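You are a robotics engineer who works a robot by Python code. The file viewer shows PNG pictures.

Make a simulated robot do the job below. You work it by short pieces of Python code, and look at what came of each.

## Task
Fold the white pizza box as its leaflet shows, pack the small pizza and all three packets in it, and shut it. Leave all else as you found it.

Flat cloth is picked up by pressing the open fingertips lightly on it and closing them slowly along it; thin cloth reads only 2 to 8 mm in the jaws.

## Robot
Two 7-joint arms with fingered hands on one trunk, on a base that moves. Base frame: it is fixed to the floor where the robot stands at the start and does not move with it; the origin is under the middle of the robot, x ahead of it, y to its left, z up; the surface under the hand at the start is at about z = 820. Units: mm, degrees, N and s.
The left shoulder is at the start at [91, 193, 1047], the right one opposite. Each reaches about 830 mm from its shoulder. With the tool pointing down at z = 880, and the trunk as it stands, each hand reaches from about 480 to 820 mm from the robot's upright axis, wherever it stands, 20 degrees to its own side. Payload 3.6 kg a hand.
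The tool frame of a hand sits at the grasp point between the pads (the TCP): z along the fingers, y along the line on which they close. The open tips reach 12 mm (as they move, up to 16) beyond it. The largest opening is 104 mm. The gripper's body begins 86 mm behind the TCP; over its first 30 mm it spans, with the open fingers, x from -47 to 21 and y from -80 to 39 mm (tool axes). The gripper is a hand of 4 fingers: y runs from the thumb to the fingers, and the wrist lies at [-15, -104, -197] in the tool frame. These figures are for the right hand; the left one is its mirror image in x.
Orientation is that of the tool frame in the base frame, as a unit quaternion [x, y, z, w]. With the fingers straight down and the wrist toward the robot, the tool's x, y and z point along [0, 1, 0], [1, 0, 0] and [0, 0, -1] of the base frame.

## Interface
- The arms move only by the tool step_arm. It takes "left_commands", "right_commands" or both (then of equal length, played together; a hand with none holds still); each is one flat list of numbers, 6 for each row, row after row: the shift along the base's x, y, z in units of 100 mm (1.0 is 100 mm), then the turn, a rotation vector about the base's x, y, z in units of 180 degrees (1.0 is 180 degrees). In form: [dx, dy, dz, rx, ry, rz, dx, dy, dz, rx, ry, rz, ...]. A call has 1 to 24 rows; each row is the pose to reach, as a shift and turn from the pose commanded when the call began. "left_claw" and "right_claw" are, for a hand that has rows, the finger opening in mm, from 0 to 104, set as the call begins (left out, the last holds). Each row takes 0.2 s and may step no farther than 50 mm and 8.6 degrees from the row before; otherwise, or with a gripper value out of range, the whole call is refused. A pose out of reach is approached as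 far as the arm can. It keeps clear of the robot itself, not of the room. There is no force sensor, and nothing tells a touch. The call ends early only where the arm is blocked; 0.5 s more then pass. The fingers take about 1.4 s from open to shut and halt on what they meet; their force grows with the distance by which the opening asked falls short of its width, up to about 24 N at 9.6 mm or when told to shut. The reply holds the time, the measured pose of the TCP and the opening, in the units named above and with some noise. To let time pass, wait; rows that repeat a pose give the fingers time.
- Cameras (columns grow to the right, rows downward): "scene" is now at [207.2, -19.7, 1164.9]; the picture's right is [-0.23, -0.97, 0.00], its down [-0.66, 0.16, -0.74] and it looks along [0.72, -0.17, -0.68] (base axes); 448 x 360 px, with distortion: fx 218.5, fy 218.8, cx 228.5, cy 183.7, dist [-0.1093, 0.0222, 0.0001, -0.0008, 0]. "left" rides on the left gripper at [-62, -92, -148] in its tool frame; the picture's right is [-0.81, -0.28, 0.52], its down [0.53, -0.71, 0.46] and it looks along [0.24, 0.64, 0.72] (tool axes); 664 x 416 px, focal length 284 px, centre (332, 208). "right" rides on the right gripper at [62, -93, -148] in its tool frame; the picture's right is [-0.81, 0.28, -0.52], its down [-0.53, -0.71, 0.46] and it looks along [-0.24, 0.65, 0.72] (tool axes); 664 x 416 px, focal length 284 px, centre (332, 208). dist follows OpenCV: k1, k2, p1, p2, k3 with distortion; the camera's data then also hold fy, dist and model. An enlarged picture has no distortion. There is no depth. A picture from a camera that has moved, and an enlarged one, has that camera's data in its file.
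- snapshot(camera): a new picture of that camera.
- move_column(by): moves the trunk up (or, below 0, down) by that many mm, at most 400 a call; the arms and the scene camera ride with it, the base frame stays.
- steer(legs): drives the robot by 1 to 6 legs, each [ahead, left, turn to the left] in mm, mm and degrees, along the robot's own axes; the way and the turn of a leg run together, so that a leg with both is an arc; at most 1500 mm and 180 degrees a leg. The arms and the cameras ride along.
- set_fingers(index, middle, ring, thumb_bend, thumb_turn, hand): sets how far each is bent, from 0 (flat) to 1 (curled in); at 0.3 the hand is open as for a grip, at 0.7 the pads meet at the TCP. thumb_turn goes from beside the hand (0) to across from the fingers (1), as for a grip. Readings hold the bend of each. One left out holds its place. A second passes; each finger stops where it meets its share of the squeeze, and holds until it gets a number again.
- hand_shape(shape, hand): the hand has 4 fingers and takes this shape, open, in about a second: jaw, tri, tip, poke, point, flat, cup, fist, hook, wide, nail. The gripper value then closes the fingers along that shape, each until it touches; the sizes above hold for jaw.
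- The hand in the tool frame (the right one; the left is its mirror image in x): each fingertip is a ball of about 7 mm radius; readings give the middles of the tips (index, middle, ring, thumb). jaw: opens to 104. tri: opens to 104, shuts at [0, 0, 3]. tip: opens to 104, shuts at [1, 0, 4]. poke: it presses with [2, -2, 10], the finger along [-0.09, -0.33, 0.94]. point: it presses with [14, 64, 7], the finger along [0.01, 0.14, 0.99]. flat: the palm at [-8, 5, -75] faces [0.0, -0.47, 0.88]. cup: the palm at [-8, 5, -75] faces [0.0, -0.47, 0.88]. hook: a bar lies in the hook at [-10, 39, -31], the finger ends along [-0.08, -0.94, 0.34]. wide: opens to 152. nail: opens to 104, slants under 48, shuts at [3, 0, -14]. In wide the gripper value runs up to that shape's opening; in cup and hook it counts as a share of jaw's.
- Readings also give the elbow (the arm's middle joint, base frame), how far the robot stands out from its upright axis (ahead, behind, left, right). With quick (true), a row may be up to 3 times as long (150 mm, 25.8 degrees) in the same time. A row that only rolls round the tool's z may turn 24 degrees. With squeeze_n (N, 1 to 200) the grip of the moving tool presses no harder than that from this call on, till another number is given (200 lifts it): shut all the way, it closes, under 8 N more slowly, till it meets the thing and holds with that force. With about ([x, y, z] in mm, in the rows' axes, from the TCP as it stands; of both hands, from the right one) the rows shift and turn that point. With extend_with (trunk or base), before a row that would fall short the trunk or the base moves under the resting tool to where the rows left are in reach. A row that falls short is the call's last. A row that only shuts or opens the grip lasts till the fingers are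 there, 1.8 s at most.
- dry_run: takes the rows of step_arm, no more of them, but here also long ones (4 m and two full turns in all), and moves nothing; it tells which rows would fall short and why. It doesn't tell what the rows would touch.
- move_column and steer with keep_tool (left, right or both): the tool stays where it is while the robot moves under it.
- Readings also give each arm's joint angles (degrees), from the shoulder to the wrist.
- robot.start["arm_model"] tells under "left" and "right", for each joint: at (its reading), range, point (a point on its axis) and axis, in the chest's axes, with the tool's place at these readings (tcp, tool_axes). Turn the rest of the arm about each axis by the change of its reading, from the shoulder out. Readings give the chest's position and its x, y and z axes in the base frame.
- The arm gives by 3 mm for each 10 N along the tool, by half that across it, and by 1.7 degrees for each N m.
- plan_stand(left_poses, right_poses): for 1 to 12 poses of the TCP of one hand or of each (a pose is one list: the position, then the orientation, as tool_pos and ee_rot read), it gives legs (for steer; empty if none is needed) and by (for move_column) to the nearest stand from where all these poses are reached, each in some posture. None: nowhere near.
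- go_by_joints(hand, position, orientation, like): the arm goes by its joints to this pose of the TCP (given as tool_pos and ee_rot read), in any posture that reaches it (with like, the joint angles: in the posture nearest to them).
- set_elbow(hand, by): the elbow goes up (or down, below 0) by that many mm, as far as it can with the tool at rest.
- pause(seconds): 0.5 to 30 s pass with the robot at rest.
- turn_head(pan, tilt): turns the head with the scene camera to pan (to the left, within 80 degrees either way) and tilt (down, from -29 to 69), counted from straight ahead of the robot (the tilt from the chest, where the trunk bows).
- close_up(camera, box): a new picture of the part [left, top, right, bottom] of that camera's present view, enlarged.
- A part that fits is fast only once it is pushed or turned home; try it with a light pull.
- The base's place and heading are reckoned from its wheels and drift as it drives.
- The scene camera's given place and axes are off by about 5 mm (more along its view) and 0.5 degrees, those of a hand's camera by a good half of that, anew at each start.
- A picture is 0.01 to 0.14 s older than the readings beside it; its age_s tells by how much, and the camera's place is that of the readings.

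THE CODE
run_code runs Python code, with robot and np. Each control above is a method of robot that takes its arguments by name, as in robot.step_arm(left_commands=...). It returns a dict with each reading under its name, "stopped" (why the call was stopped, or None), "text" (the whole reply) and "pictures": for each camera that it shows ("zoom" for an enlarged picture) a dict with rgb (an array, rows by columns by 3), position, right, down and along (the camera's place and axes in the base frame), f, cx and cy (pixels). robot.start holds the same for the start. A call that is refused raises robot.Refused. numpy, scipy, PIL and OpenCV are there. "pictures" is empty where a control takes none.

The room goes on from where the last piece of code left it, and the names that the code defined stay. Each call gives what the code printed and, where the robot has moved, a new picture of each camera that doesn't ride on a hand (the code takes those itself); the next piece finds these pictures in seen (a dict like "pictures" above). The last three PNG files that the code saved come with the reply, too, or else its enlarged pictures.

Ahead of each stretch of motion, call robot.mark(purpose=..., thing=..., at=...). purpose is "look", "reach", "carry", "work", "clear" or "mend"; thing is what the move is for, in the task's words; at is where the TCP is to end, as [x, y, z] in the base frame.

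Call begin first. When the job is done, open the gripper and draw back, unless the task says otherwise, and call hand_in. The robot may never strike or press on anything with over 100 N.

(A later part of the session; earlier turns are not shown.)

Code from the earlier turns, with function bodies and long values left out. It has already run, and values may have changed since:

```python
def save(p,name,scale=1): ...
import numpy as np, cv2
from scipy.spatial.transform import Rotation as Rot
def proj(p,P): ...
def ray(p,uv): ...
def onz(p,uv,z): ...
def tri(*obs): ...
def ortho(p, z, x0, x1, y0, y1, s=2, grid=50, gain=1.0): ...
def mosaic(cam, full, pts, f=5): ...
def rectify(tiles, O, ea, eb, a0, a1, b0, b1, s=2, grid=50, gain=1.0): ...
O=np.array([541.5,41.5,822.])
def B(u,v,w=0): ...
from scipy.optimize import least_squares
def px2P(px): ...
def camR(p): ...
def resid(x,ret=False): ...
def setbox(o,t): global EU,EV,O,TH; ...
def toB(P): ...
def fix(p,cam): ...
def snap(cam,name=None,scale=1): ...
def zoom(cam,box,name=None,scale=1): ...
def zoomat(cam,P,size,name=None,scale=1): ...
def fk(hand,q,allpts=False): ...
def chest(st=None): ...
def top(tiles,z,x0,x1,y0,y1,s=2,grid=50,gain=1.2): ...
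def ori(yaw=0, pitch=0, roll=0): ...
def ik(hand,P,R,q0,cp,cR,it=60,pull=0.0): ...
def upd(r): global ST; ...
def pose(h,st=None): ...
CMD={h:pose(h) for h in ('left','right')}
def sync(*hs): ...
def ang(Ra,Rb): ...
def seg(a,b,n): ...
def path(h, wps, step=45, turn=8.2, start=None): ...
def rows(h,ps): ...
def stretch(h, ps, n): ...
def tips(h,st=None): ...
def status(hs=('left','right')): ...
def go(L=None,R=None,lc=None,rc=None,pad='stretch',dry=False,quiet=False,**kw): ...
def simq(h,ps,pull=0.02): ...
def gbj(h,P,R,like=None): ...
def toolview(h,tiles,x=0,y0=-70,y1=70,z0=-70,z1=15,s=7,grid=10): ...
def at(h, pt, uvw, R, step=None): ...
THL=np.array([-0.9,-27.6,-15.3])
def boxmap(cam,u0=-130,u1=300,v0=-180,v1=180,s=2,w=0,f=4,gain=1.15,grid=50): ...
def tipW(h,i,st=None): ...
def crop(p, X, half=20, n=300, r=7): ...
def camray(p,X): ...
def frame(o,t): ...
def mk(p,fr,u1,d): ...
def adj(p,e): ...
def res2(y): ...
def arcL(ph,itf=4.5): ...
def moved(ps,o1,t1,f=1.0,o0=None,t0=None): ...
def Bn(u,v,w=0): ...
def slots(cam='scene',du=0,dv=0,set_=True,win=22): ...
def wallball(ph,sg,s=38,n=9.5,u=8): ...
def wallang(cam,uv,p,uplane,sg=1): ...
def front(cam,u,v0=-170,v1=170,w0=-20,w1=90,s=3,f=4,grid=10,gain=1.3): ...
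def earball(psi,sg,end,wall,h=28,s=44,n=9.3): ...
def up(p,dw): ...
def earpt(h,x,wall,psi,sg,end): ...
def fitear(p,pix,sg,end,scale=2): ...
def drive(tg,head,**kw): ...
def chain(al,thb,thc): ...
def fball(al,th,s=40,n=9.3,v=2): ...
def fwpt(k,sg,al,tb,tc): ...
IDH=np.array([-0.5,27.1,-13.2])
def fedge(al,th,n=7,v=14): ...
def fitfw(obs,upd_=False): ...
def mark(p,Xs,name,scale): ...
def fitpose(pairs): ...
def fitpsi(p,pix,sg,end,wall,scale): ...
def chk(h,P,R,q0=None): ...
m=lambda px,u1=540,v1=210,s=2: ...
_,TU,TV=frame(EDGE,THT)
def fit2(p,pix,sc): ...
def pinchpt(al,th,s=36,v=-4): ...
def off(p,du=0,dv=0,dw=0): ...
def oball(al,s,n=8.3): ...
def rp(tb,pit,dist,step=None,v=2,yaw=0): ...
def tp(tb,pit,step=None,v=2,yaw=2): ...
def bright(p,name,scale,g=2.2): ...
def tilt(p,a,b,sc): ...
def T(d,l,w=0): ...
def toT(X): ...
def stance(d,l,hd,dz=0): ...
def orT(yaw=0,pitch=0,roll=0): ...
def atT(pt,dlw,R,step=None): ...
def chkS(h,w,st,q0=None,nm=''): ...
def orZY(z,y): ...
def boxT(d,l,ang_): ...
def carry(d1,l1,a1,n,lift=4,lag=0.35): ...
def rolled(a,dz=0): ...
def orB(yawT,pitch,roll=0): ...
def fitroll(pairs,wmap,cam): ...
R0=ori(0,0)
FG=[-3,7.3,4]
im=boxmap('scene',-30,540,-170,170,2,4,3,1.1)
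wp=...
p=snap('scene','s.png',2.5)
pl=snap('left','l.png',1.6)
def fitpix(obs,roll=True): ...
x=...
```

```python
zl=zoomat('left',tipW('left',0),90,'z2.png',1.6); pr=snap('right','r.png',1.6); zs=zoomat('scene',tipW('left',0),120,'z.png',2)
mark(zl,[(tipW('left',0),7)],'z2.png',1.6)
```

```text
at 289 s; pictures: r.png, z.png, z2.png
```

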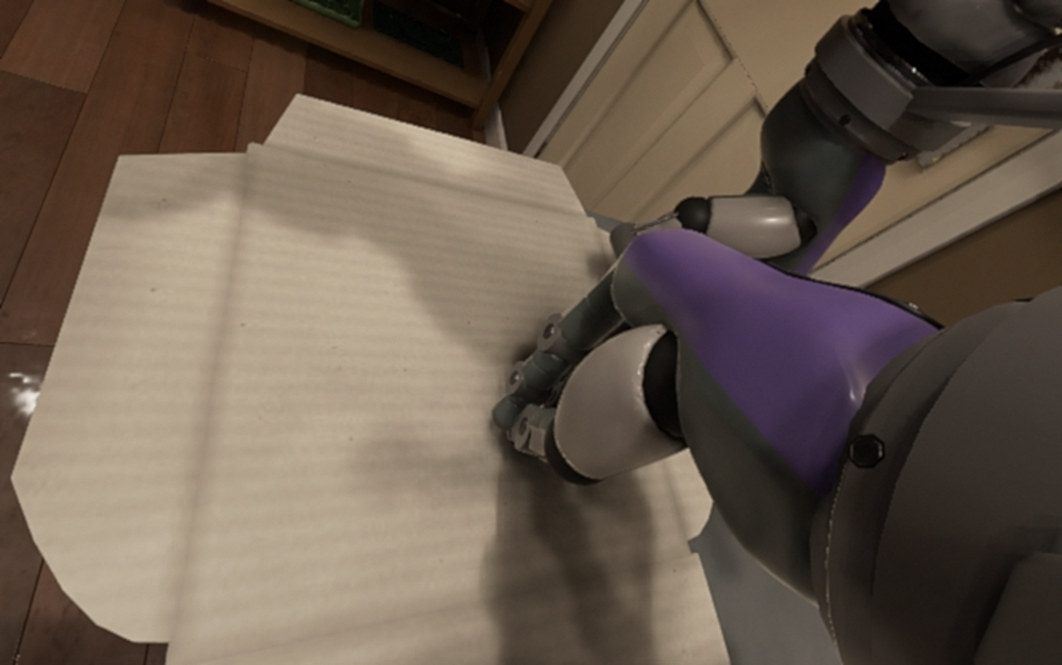

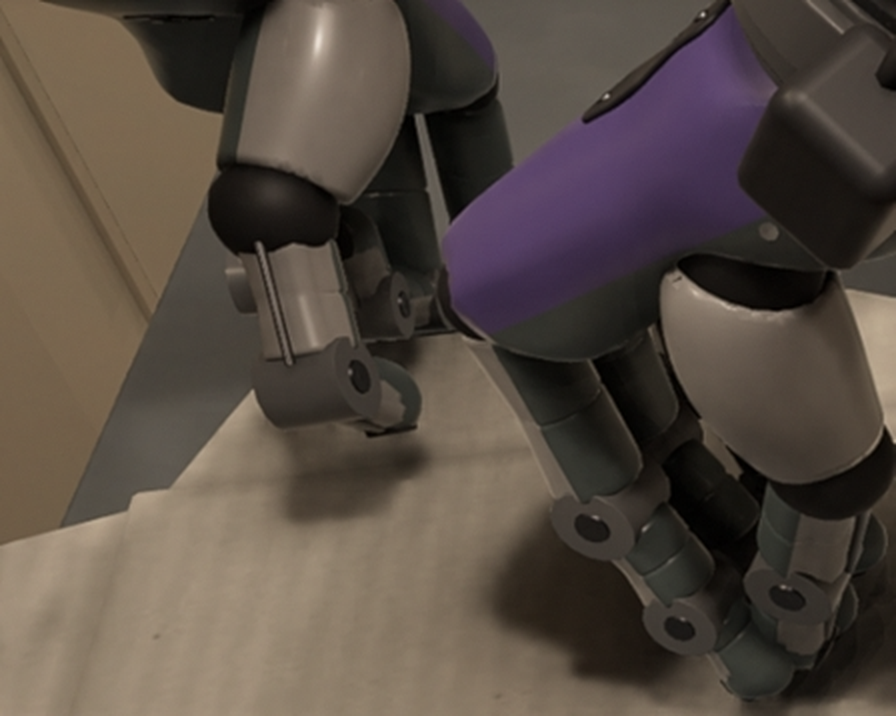

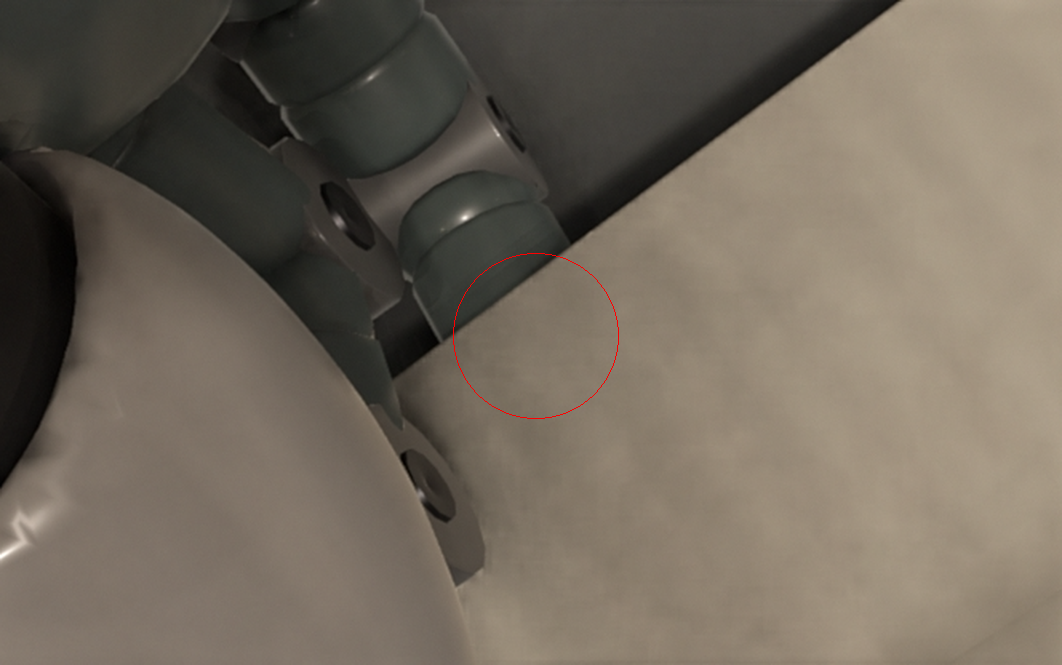

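```python
HR=orT(60,0)
wr=path('right',[at('right',[0,0,0],(321,-8,14),HR,5),at('right',[0,0,0],(321,-8,0.5),HR,3.5)])
wl=[CMD['left']]*2+path('left',[at('left',IDH,(407,-130,10.5),orT(-3,-28),1.3)])
robot.mark(purpose='work',thing='side flap of the pizza box lid',at=wl[-1][0].tolist())
go(L=wl,R=wr,pad='hold')
p=snap('scene','s.png',2.5); pl=snap('left','l.png',1.6)
```

```text
["left joints allow a turn about the tool's z of: [50.0, -70.0]", "right joints allow a turn about the tool's z of: [80.0, -40.0]"]
left tcp [409.5 -99.4  10.1] err [ 0.5  0.5 -1.4] 0.5 w 43.6 q [ 108.   34.  -47.   60.   56. -100.   23.] elb [525. 154. 157.]
   tips [[406.5, -131.2, 7.6], [417.9, -118.6, 53.9], [433.4, -119.6, 62.3], [408.9, -81.0, 36.0]]
right tcp [323.6  -6.8  11.5] err [ 2.6  1.2 11. ] 0.7 w 0.0 q [124.   3. -90.  72.  91. -52.  -4.] elb [  0. 214. 213.]
   tips [[330.1, -0.6, 8.9], [318.9, -17.1, 8.6], [313.4, -33.1, 11.0], [324.2, -7.9, 11.6]]
at 291 s; pictures: scene, s.png, l.png
```

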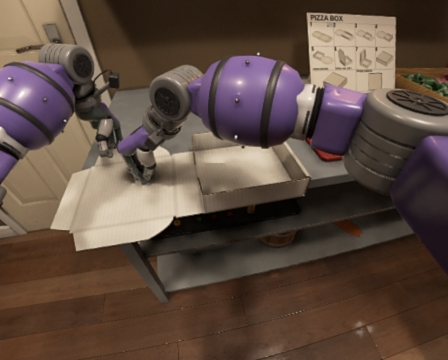

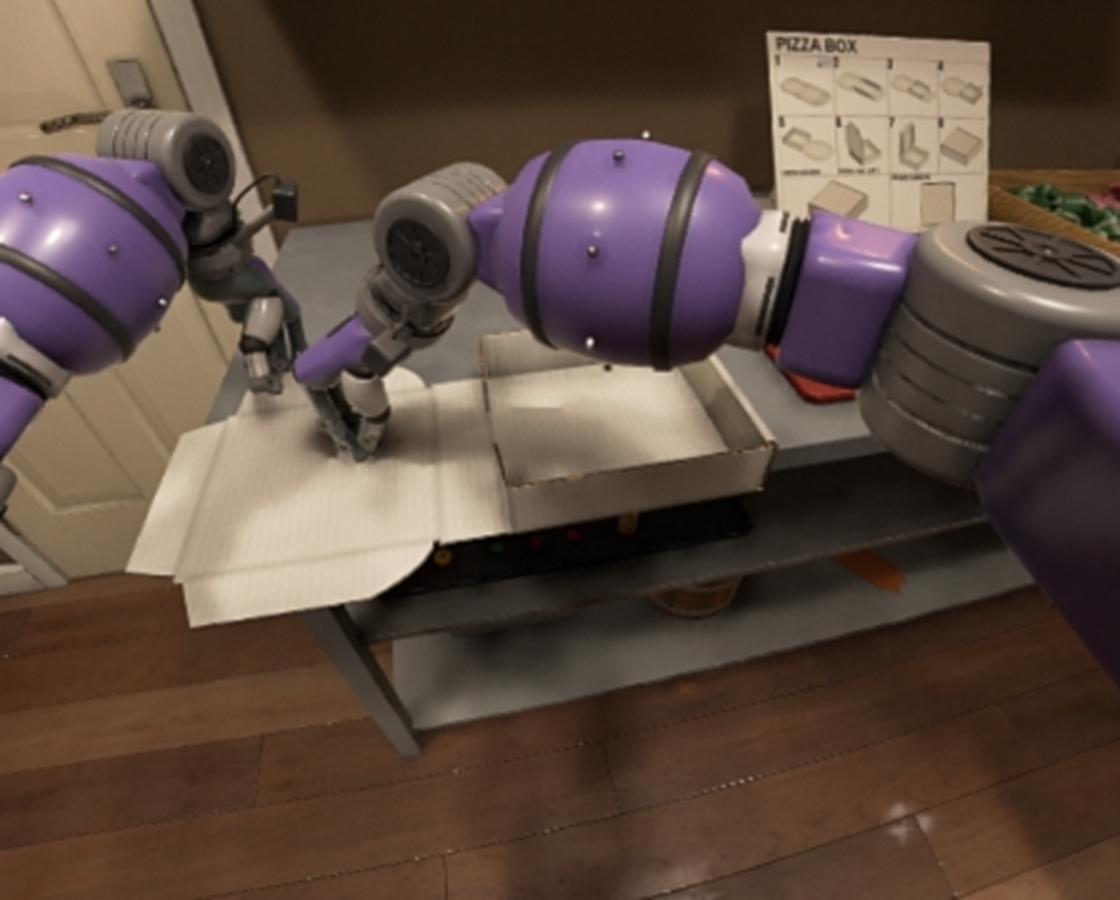

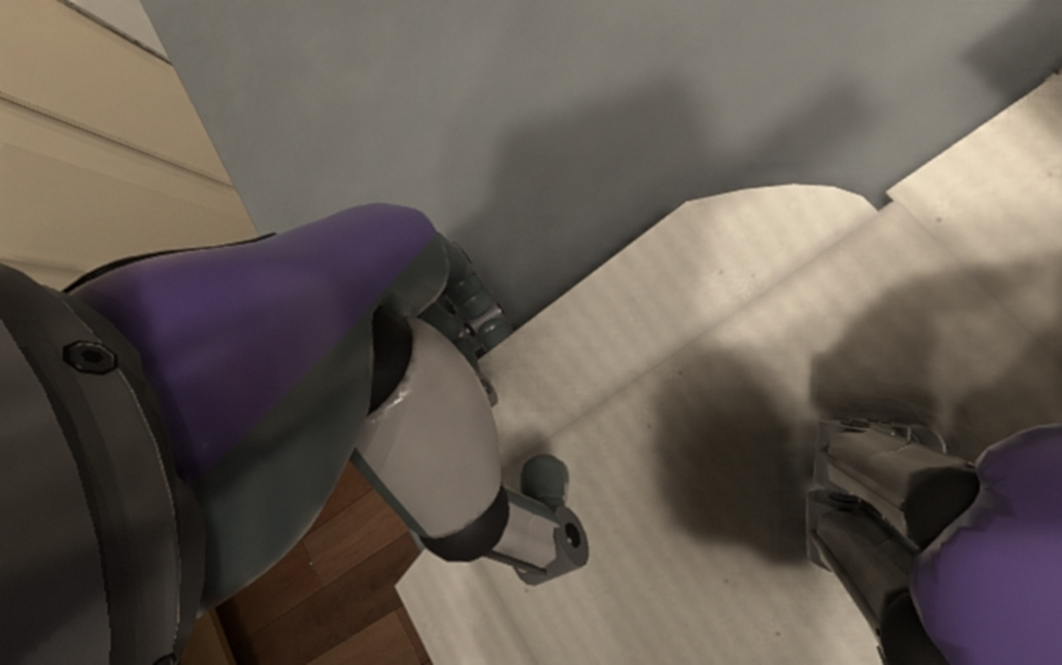

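```python
x=fitpix([(p,2.5,[((511.5,81),(126,570)),((511.5,-81),(183,435)),((445,140.5),(190,626)),((318,140.5),(369,598)),((264,103),(435,541)),((264,-103),(431,385)),((0,104.5,-2.5),(762,490))]),(pl,1.6,[((264,-103),(887,191)),((511.5,-81),(395,585))])],roll=False)
print('crease',[toB(onz(pl,np.array(uv)/1.6,O[2])).round(1).tolist() for uv in ((878,209),(720,322),(590,412))])
print('edge',[toB(onz(pl,np.array(uv)/1.6,O[2]+15)).round(1).tolist() for uv in ((686,202),(515,329))])
setbox(B(x[0],x[1]),TH+x[2]); status()
```

```text
[ 0.1 -2.   0.6  3. ] [-1.3  0.6 -1.7 -1.3 -0.3  0.1 -0.4 -0.4  4.7  1.8  0.9 -0.9 -2.4  1.5 -0.2 -1.2 -0.5 -0.2]
crease [[271.3, -97.9, 0.0], [333.4, -95.5, 0.0], [393.0, -94.0, 0.0]]
edge [[319.4, -135.7, 15.0], [396.5, -135.7, 15.0]]
left tcp [ 408.4 -101.5   10.1] err [ 0.5  0.5 -1.4] 0.5 w 43.6 q [ 108.   34.  -47.   60.   56. -100.   23.] elb [526. 151. 157.]
   tips [[405.1, -133.2, 7.6], [416.7, -120.8, 53.9], [432.1, -121.9, 62.3], [408.0, -83.0, 36.0]]
right tcp [323.5  -8.   11.5] err [ 2.7  1.2 11. ] 0.7 w 0.0 q [124.   3. -90.  72.  91. -52.  -4.] elb [  3. 216. 213.]
   tips [[330.0, -1.9, 8.9], [318.6, -18.3, 8.6], [313.0, -34.3, 11.0], [324.0, -9.1, 11.6]]
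at 291 s; pictures: none, as the robot has not moved
```

```python
def fl(g,s,n,c):  # ball offset from crease: (outward, up)
    g=np.radians(g); return c+s*np.cos(g)+n*np.sin(g), -1.25+s*np.sin(g)-n*np.cos(g)
wl=[]
for g,s,pit in ((40,35,-28),(55,34,-26),(70,33,-24),(85,32,-22),(98,31,-20),(110,31,-18)):
    o_,w_=fl(g,s,5.0,96.3); wl.append(at('left',IDH,(405,-o_,w_),orT(-2,pit),5))
robot.mark(purpose='work',thing='side flap of the pizza box lid',at=wl[-1][0].tolist())
go(L=path('left',wl)); status(['right'])
p=snap('scene','s.png',2.5); pl=snap('left','l.png',1.6)
```

```text
["left joints allow a turn about the tool's z of: [90.0, -100.0]"]
left tcp [406.7 -63.1  29.2] err [-0.1 -2.5  3.8] 0.6 w 41.6 q [ 99.  45. -44.  89.  56. -99.  37.] elb [587. 192. 137.]
   tips [[404.7, -94.1, 34.2], [415.7, -73.4, 75.8], [431.3, -72.7, 84.0], [406.2, -40.0, 51.0]]
right tcp [323.5  -7.7  11.5] err [ 2.7  1.5 11. ] 0.7 w 0.0 q [123.   3. -90.  72.  90. -52.  -4.] elb [  3. 216. 213.]
   tips [[330.0, -1.5, 8.9], [318.6, -17.9, 8.6], [313.0, -33.9, 11.0], [324.0, -8.8, 11.6]]
at 294 s; pictures: scene, s.png, l.png
```

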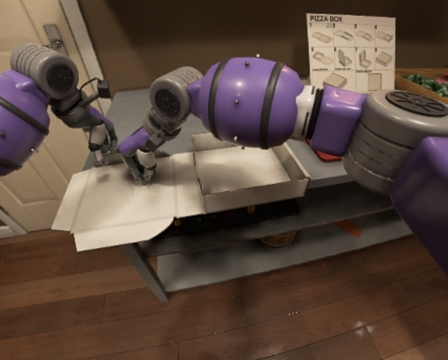

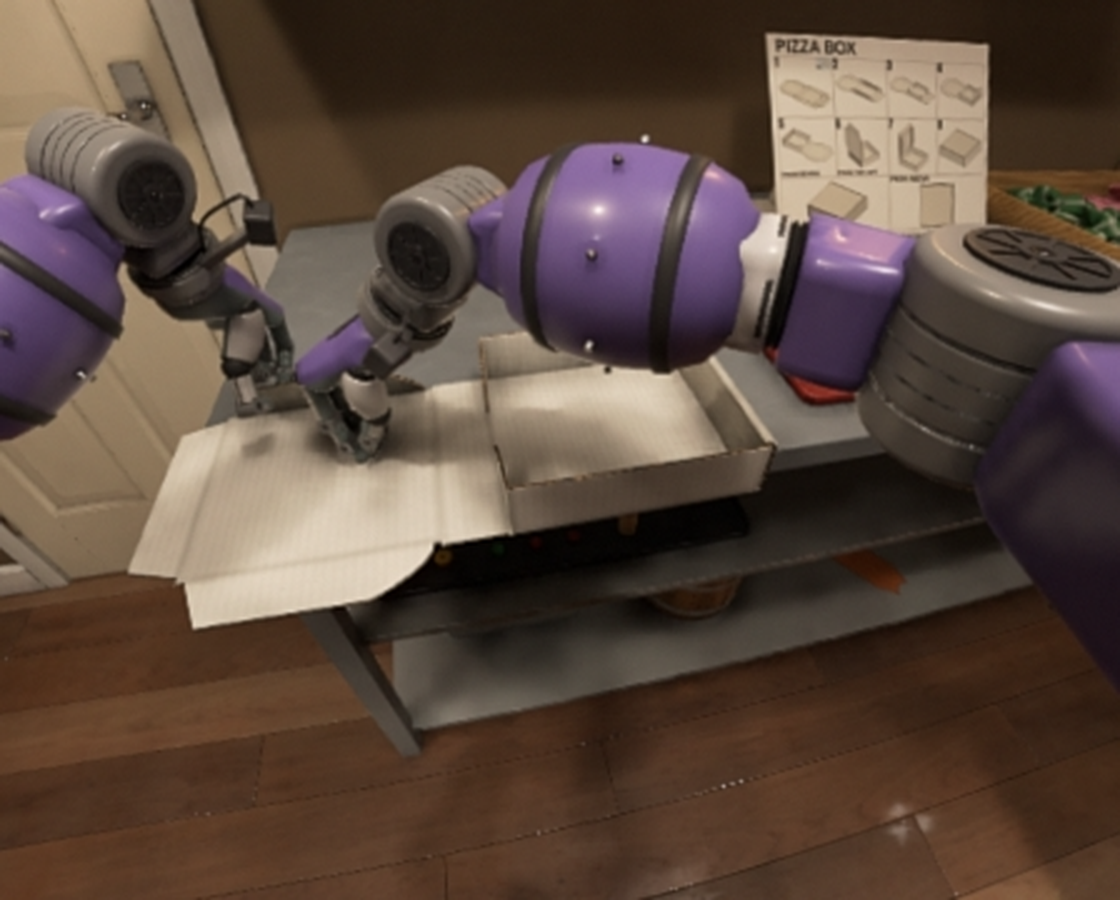

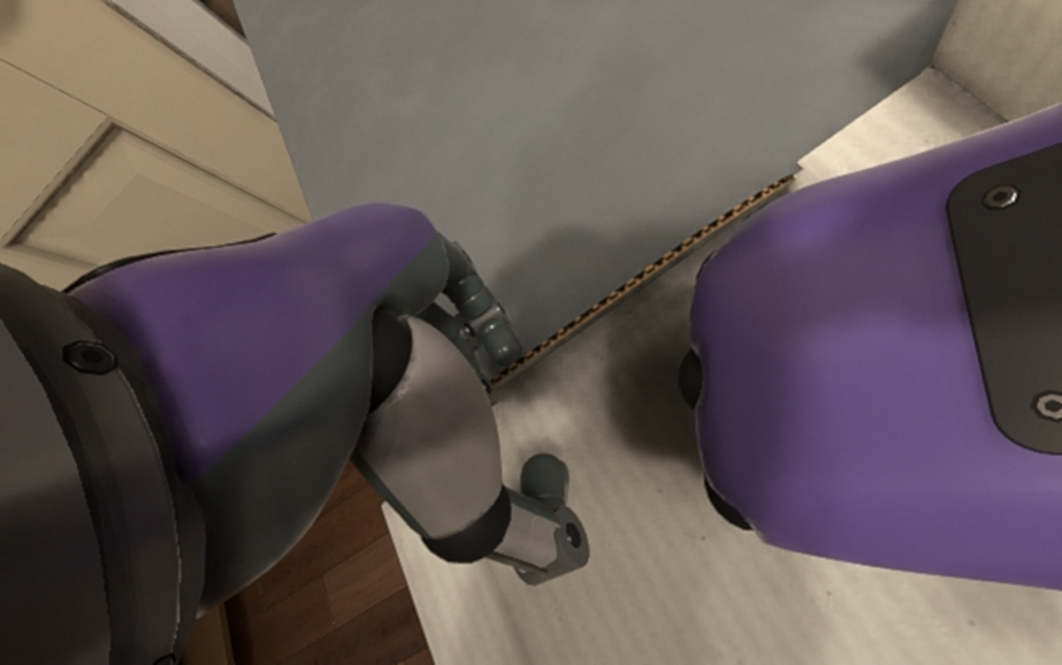

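```python
print('edge',[toB(onz(pl,np.array(uv)/1.6,O[2]+41)).round(1).tolist() for uv in ((600,307),(700,237))])
upd(robot.pause(seconds=1.0))
o_,w_=fl(75,35,9,96.3)
wl=[at('left',IDH,(405,-o_,w_),orT(-2,-18),10),at('left',IDH,(408,-134,42),orT(-2,-18),12),at('left',IDH,(420,-132,68),orT(-8,-14),20),
    at('left',THL,(500,-40,70),orT(-55,12),35),at('left',THL,(526,-2,25),orT(-88,28),30),at('left',THL,(526,0,-11),orT(-90,28),15)]
robot.mark(purpose='reach',thing='front flap of the pizza box lid',at=wl[-1][0].tolist())
r=go(L=path('left',wl),dry=True)
if 'every row' in r['text']:
    go(L=path('left',wl)); status(['right'])
    p=snap('scene','s.png',2.5); pl=snap('left','l.png',1.6); pr=snap('right','r.png',1.6)
```

```text
edge [[360.8, -82.8, 41.0], [319.9, -82.8, 41.0]]
22 rows; every row is in reach
left fingertips at the last pose, as now bent (base frame): [[631.0, 367.0, 836.0], [653.0, 405.0, 850.0], [670.0, 406.0, 856.0], [645.0, 413.0, 810.0]]
["left joints allow a turn about the tool's z of: [80.0, -80.0]"]
left tcp [493.9  -0.5 -11.6] err [-0.6  0.2 -0. ] 0.1 w 40.1 q [ 70.  56. -15.  65. 120. -94. -83.] elb [652. 269.  89.]
   tips [[476.7, 0.9, 13.7], [520.0, -10.2, 28.2], [526.7, -25.8, 32.9], [525.6, 0.7, -12.7]]
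right tcp [323.5  -7.8  11.5] err [ 2.7  1.4 11. ] 0.7 w 0.0 q [124.   3. -90.  72.  90. -52.  -4.] elb [ -0. 215. 209.]
   tips [[330.0, -1.6, 8.9], [318.7, -18.0, 8.6], [313.1, -34.0, 11.0], [324.0, -8.9, 11.6]]
at 301 s; pictures: scene, s.png, l.png, r.png
```

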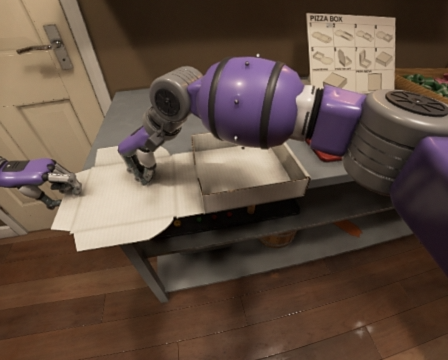

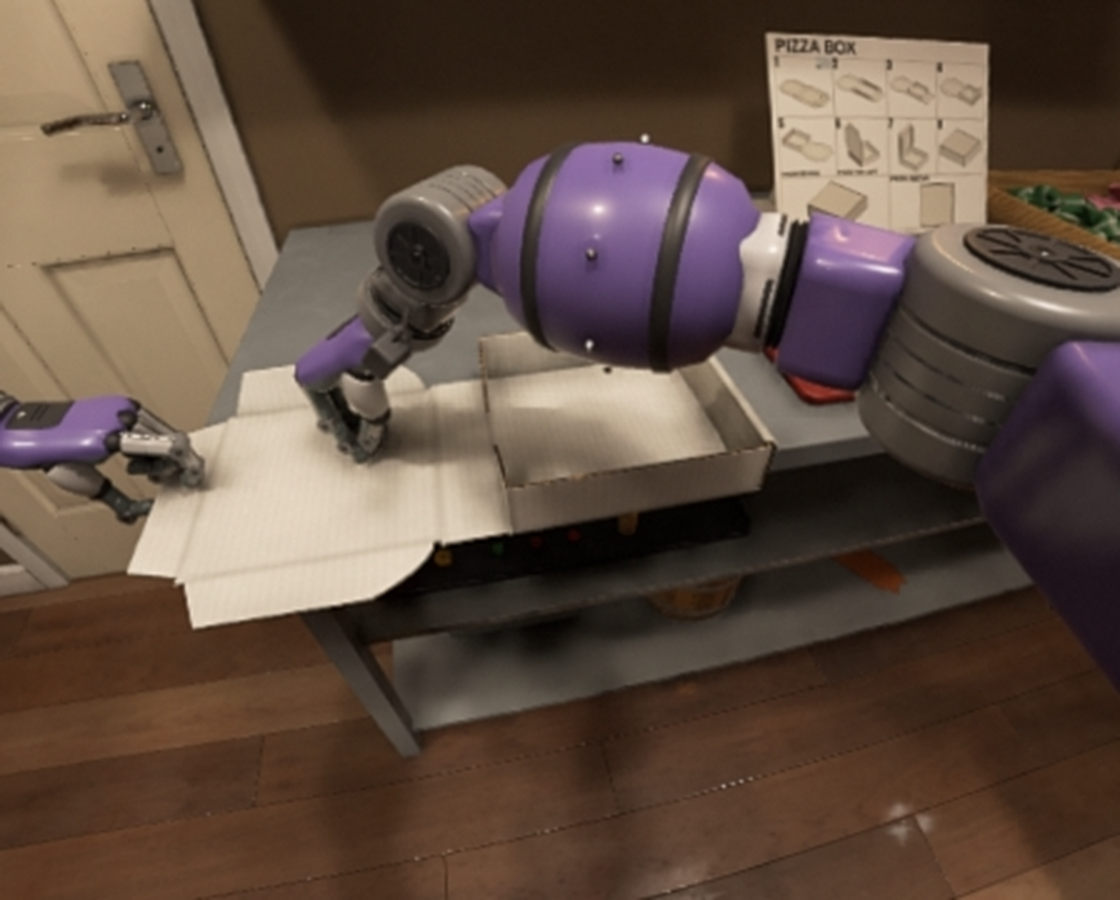

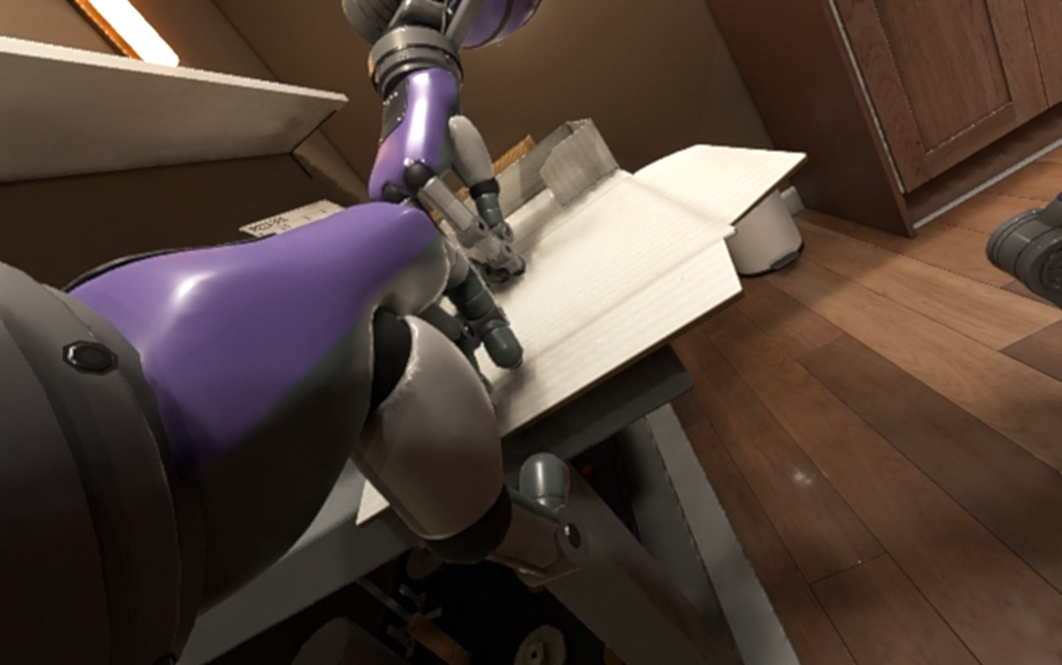

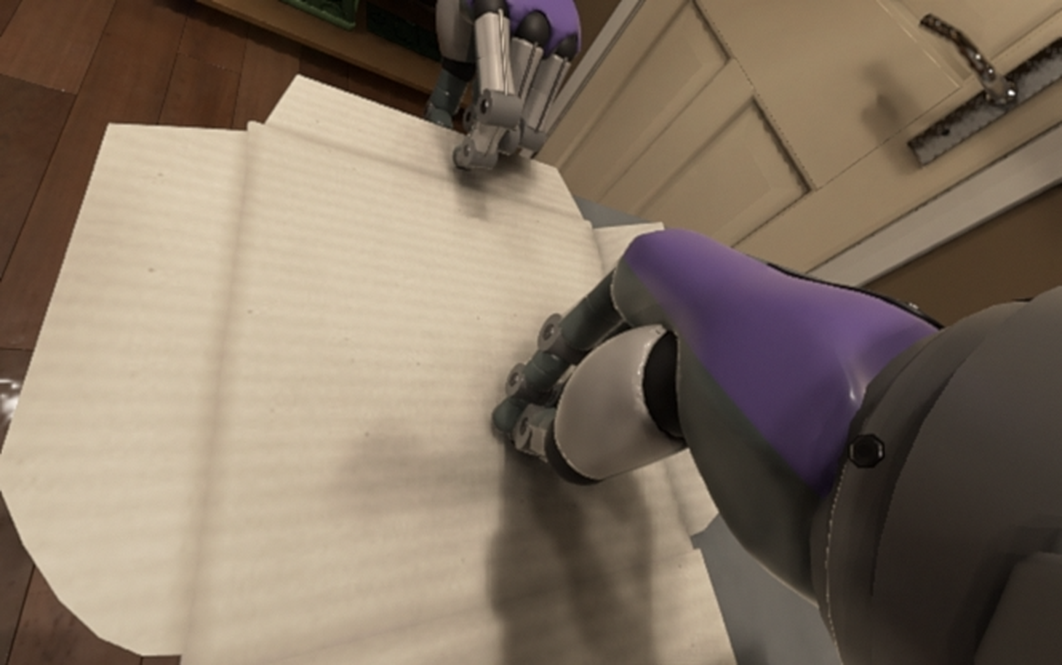

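```python
X,e=tri((p,np.array((244,370))/2.5),(pr,np.array((663,223))/1.6)); x_=toB(X); print(x_.round(1),e,np.degrees(np.arctan2(x_[2]+1.25,-x_[1]-96.5)))
for a,b,c in (((129,571),(741,290),(298,75)),((175,581),(735,231),(248,122))):
    X,e=tri((p,np.array(a)/2.5),(pl,np.array(b)/1.6),(pr,np.array(c)/1.6)); print(toB(X).round(1),e)
print([toB(onz(pl,np.array(uv)/1.6,O[2]+w)).round(1).tolist() for uv,w in (((741,290),0),((357,521),0),((520,425),0),((735,231),0),((690,378),-32))])
zs=zoomat('scene',B(400,-110,20),200,'z.png',2)
```

```text
[ 446.7 -125.1   32.2] [1.9, 1.9] 49.48060478590831
[507.7  82.5   0.2] [0.9, 0.6, 0.9]
[465.7  99.7  -0.1] [1.9, 0.1, 1.9]
[[507.3, 83.2, 0.0], [505.5, -81.9, 0.0], [507.6, -1.4, 0.0], [466.0, 99.7, 0.0], [487.9, 55.7, -32.0]]
at 301 s; pictures: z.png
```

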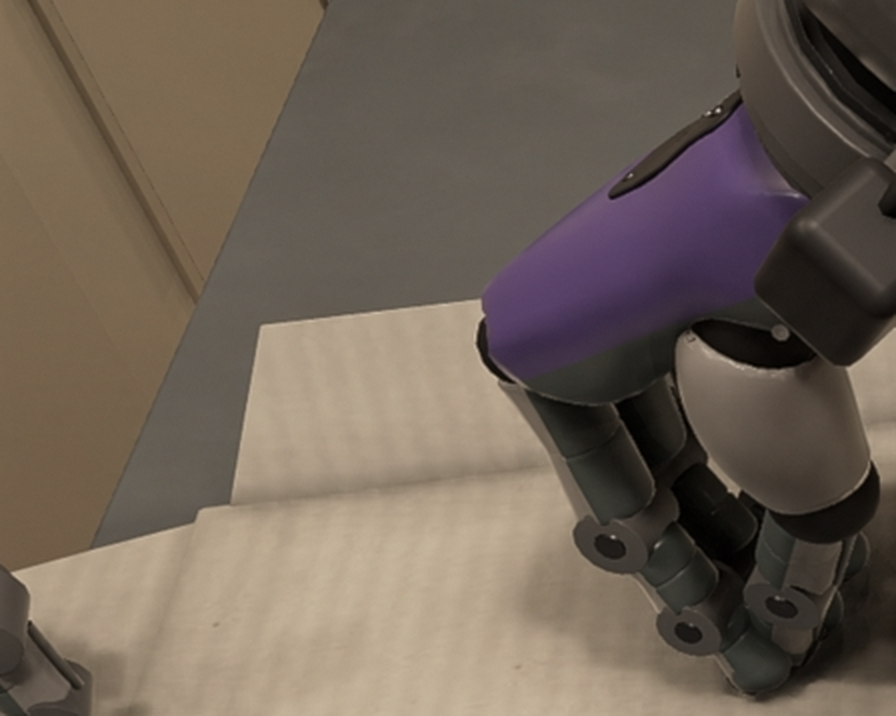

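```python
wl=[at('left',THL,(500.5,0,-11.5),orT(-90,28),9)]
for g,s,pit in ((12,35,28),(28,34.5,26),(45,34,23),(62,33,19),(80,32,15),(96,31,11),(110,30.5,8),(124,30.5,5)):
    o_,w_=fl(g,s,5.5,464.7); wl.append(at('left',THL,(o_,0,w_),orT(-90,pit),6))
robot.mark(purpose='work',thing='front flap of the pizza box lid',at=wl[-1][0].tolist())
go(L=path('left',wl)); status(['right'])
p=snap('scene','s.png',2.5); pl=snap('left','l.png',1.6); pr=snap('right','r.png',1.6)
```

```text
["left joints allow a turn about the tool's z of: [120.0, -210.0]"]
left tcp [424.3  -1.2  15.7] err [ 1.  -0.5  1.5] 0.4 w 40.7 q [ 83.  55. -28.  86. 101. -90. -58.] elb [641. 239. 110.]
   tips [[398.6, 0.3, 32.2], [432.7, -10.4, 62.7], [437.0, -25.9, 69.8], [453.5, 4.0, 29.5]]
right tcp [323.2  -7.8  10.7] err [ 2.4  1.4 10.2] 0.6 w 0.0 q [124.   3. -90.  72.  90. -52.  -4.] elb [ -0. 217. 212.]
   tips [[327.3, -2.4, 8.8], [318.5, -17.9, 7.8], [312.8, -34.0, 10.3], [324.4, -9.3, 10.4]]
at 305 s; pictures: scene, s.png, l.png, r.png
```

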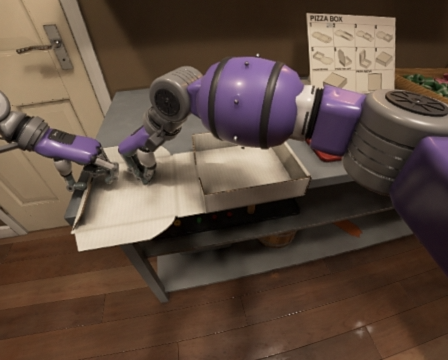

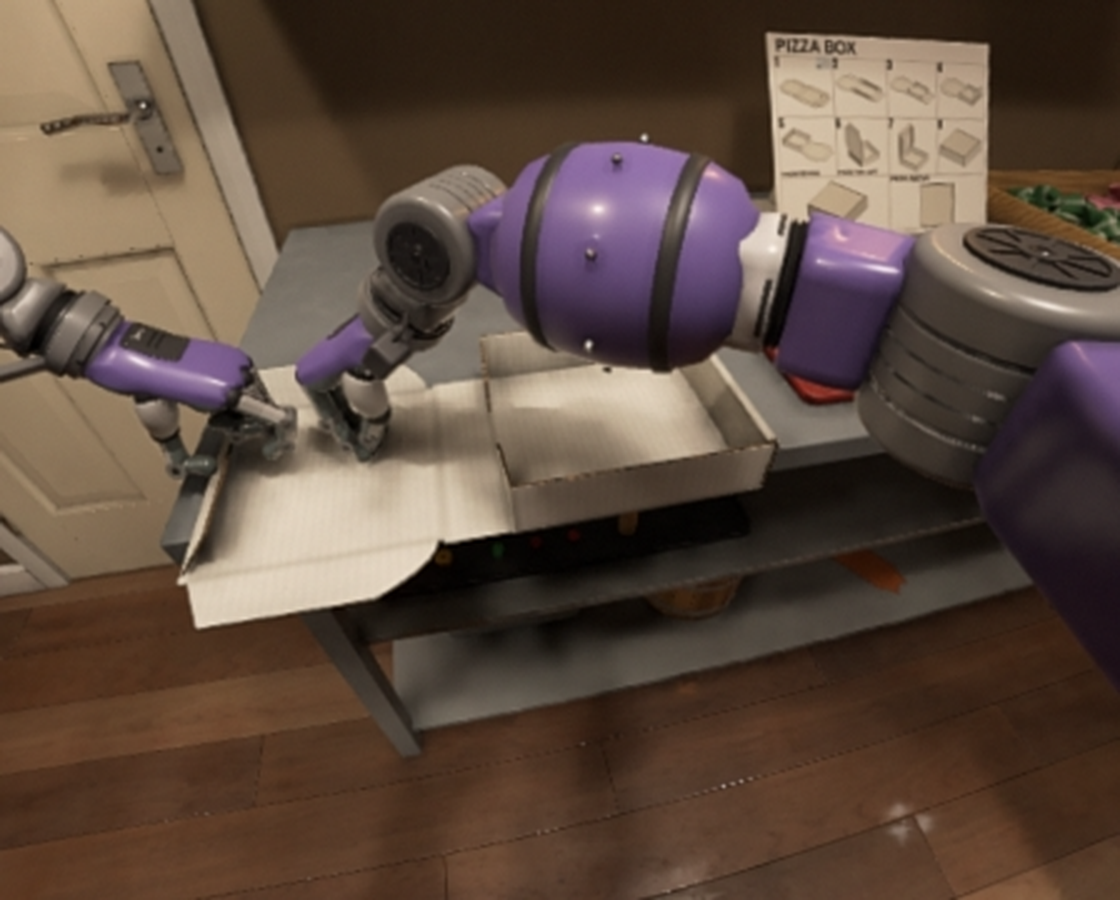

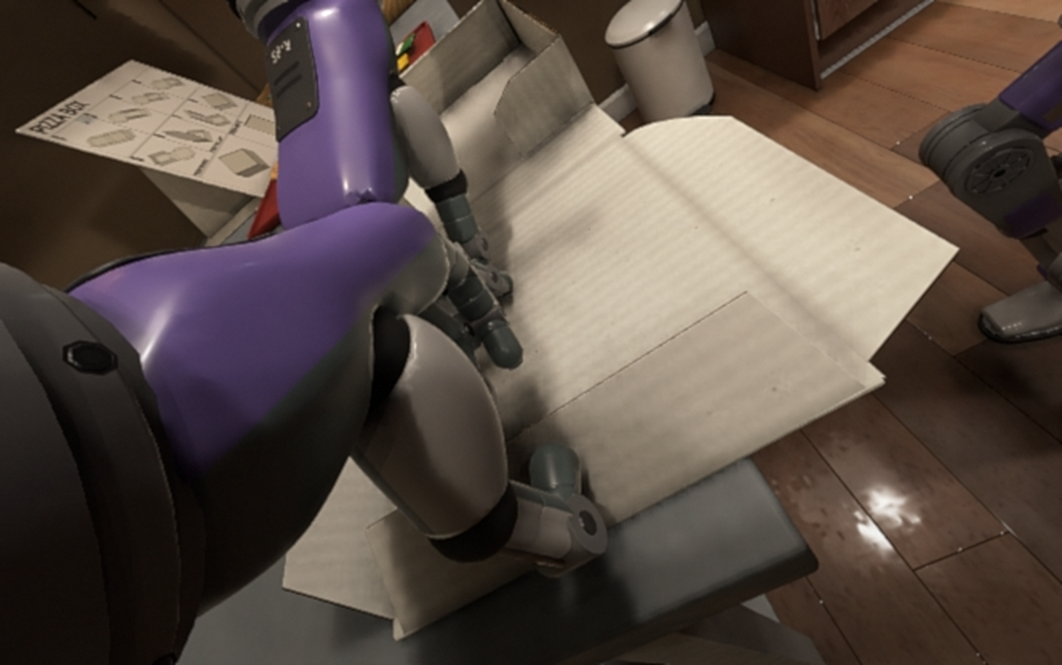

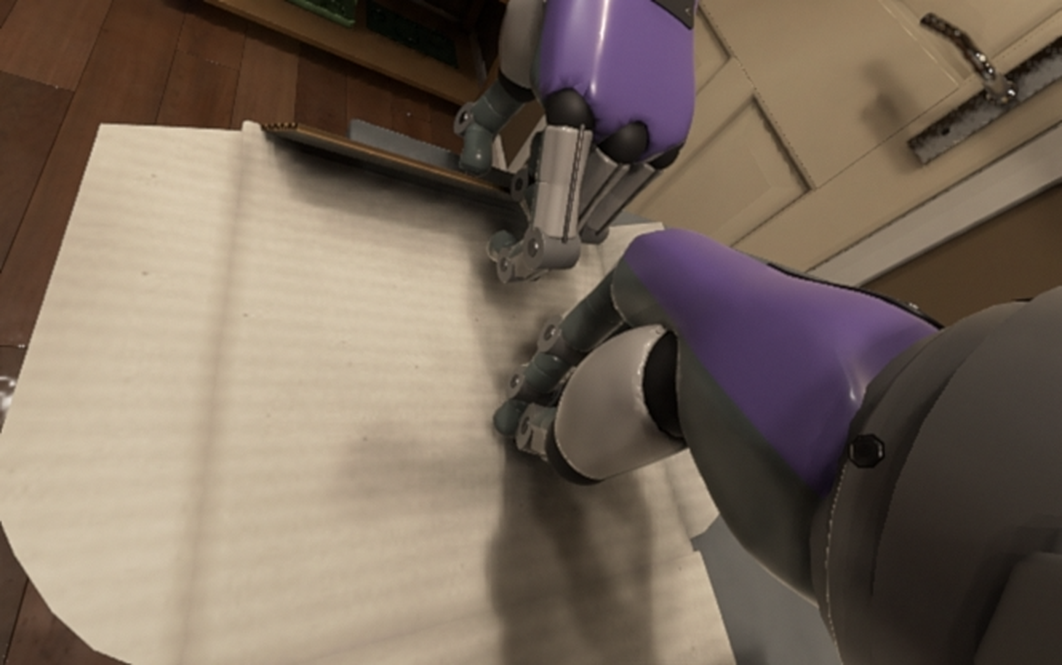

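```python
upd(robot.pause(seconds=1.5))
wl=[]
for g,s,n in ((100,32,8),(75,34,9),(58,38,11)):
    o_,w_=fl(g,s,n,464.2); wl.append(at('left',THL,(o_,0,w_),orT(-90,5),10))
wl.append(at('left',THL,(500,0,60),orT(-90,3),18))
robot.mark(purpose='clear',thing='front flap of the pizza box lid',at=wl[-1][0].tolist())
go(L=path('left',wl),quiet=True)
def jp(tb,pit,dist,yaw,step=None): return at('right',[0,-dist/2,3.2],tb,orT(yaw,pit),step)
wl=[at('left',[0,0,-14],(440,0,58),orT(-90,0),12),at('left',[0,0,-14],(428,0,40),orT(-90,0),10),at('left',[0,0,-14],(428,0,14),orT(-90,0),8)]
wr=[at('right',[0,0,0],(322,0,35),orT(58,2),14),jp((328,110,45),25,65,35,35),jp((330,160,15),45,65,22,25),jp((330,156,-15),50,65,20,15)]
cp,cR=chest(); q=None
for w in wr+[jp((330,130,-12),50,65,20),jp((330,92,30),12,65,20)]: q=chk('right',w[0],w[1],q)
go(L=path('left',wl),R=path('right',wr),dry=True);
p=snap('scene','s.png',2.5)
```

```text
["left joints allow a turn about the tool's z of: [110.0, -220.0]"]
right [322.   0.  35.] [121.   5. -83.  77.  83. -57.   2.] err 0.0 margin 28 elb [-11. 219. 203.]
right [344.  87.  62.] [111.  14. -83. 120.  26. -68.  64.] err 0.0 margin 24 elb [-55. 240. 151.]
right [338. 141.  40.] [ 87.  12. -90. 133. -24. -84.  70.] err 0.0 margin 11 elb [-31. 295.  28.]
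right [336. 139.  12.] [ 73.  13. -88. 128. -39. -75.  68.] err 0.0 margin 16 elb [-30. 347. -20.]
right [336. 113.  15.] [ 71.  13. -81. 125. -37. -69.  65.] err 0.0 margin 19 elb [-23. 354. -28.]
right [340.  63.  40.] [ 97.  -0. -67. 108.  24. -91.  53.] err 0.0 margin 23 elb [ 22. 245.  87.]
12 rows; every row is in reach
left fingertips at the last pose, as now bent (base frame): [[607.0, 294.0, 836.0], [626.0, 321.0, 869.0], [642.0, 319.0, 877.0], [624.0, 347.0, 837.0]]
right fingertips at the last pose, as now bent (base frame): [[458.0, 282.0, 834.0], [458.0, 264.0, 834.0], [460.0, 247.0, 837.0], [457.0, 273.0, 836.0]]
at 309 s; pictures: scene, s.png
```

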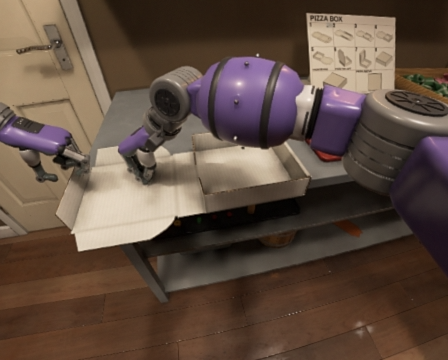

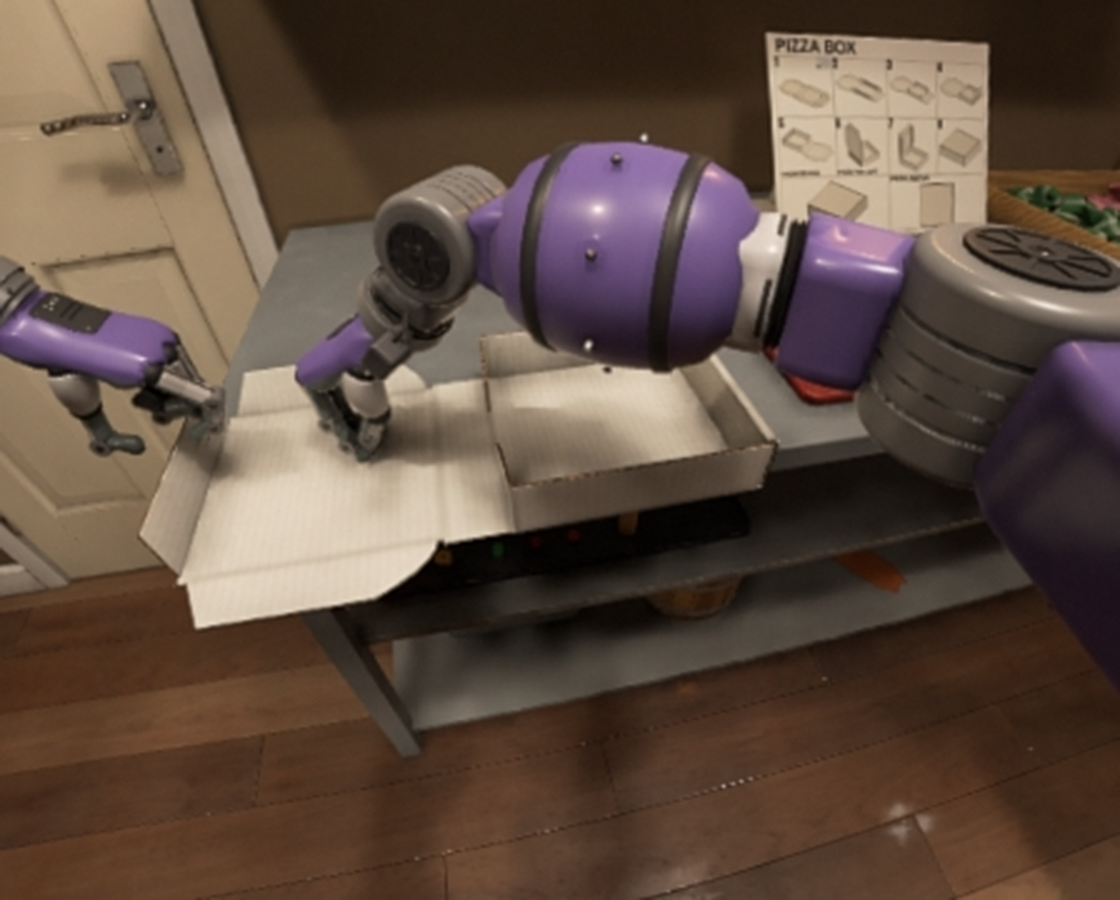

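```python
wl2=wl+[at('left',[0,0,-14],(428,0,-2),orT(-90,0),4)]
robot.mark(purpose='reach',thing='near side flap of the pizza box lid',at=wr[-1][0].tolist())
go(L=path('left',wl2),R=path('right',wr),lc=0,rc=50)
p=snap('scene','s.png',2.5); pl=snap('left','l.png',1.6); pr=snap('right','r.png',1.6)
```

```text
["left joints allow a turn about the tool's z of: [120.0, -210.0]", "right joints allow a turn about the tool's z of: [90.0, -120.0]"]
left tcp [426.5  -1.1  -6.2] err [-1.5 -1.1  9.8] 0.8 w 0.2 q [ 82.  55. -31.  87.  97. -89. -58.] elb [640. 241. 111.]
   tips [[424.4, 4.4, 8.7], [431.1, -9.4, 49.7], [433.8, -26.3, 58.2], [432.6, 0.5, 9.6]]
right tcp [335.  141.8  11.4] err [-1.2  3.2 -0.5] 0.3 w 49.0 q [ 101.    9. -110.  128.  -30.  -92.   92.] elb [-24. 255.  83.]
   tips [[349.1, 122.6, 34.4], [332.4, 115.4, 34.0], [316.0, 112.5, 36.8], [329.2, 159.9, -16.6]]
at 312 s; pictures: scene, s.png, l.png, r.png
```

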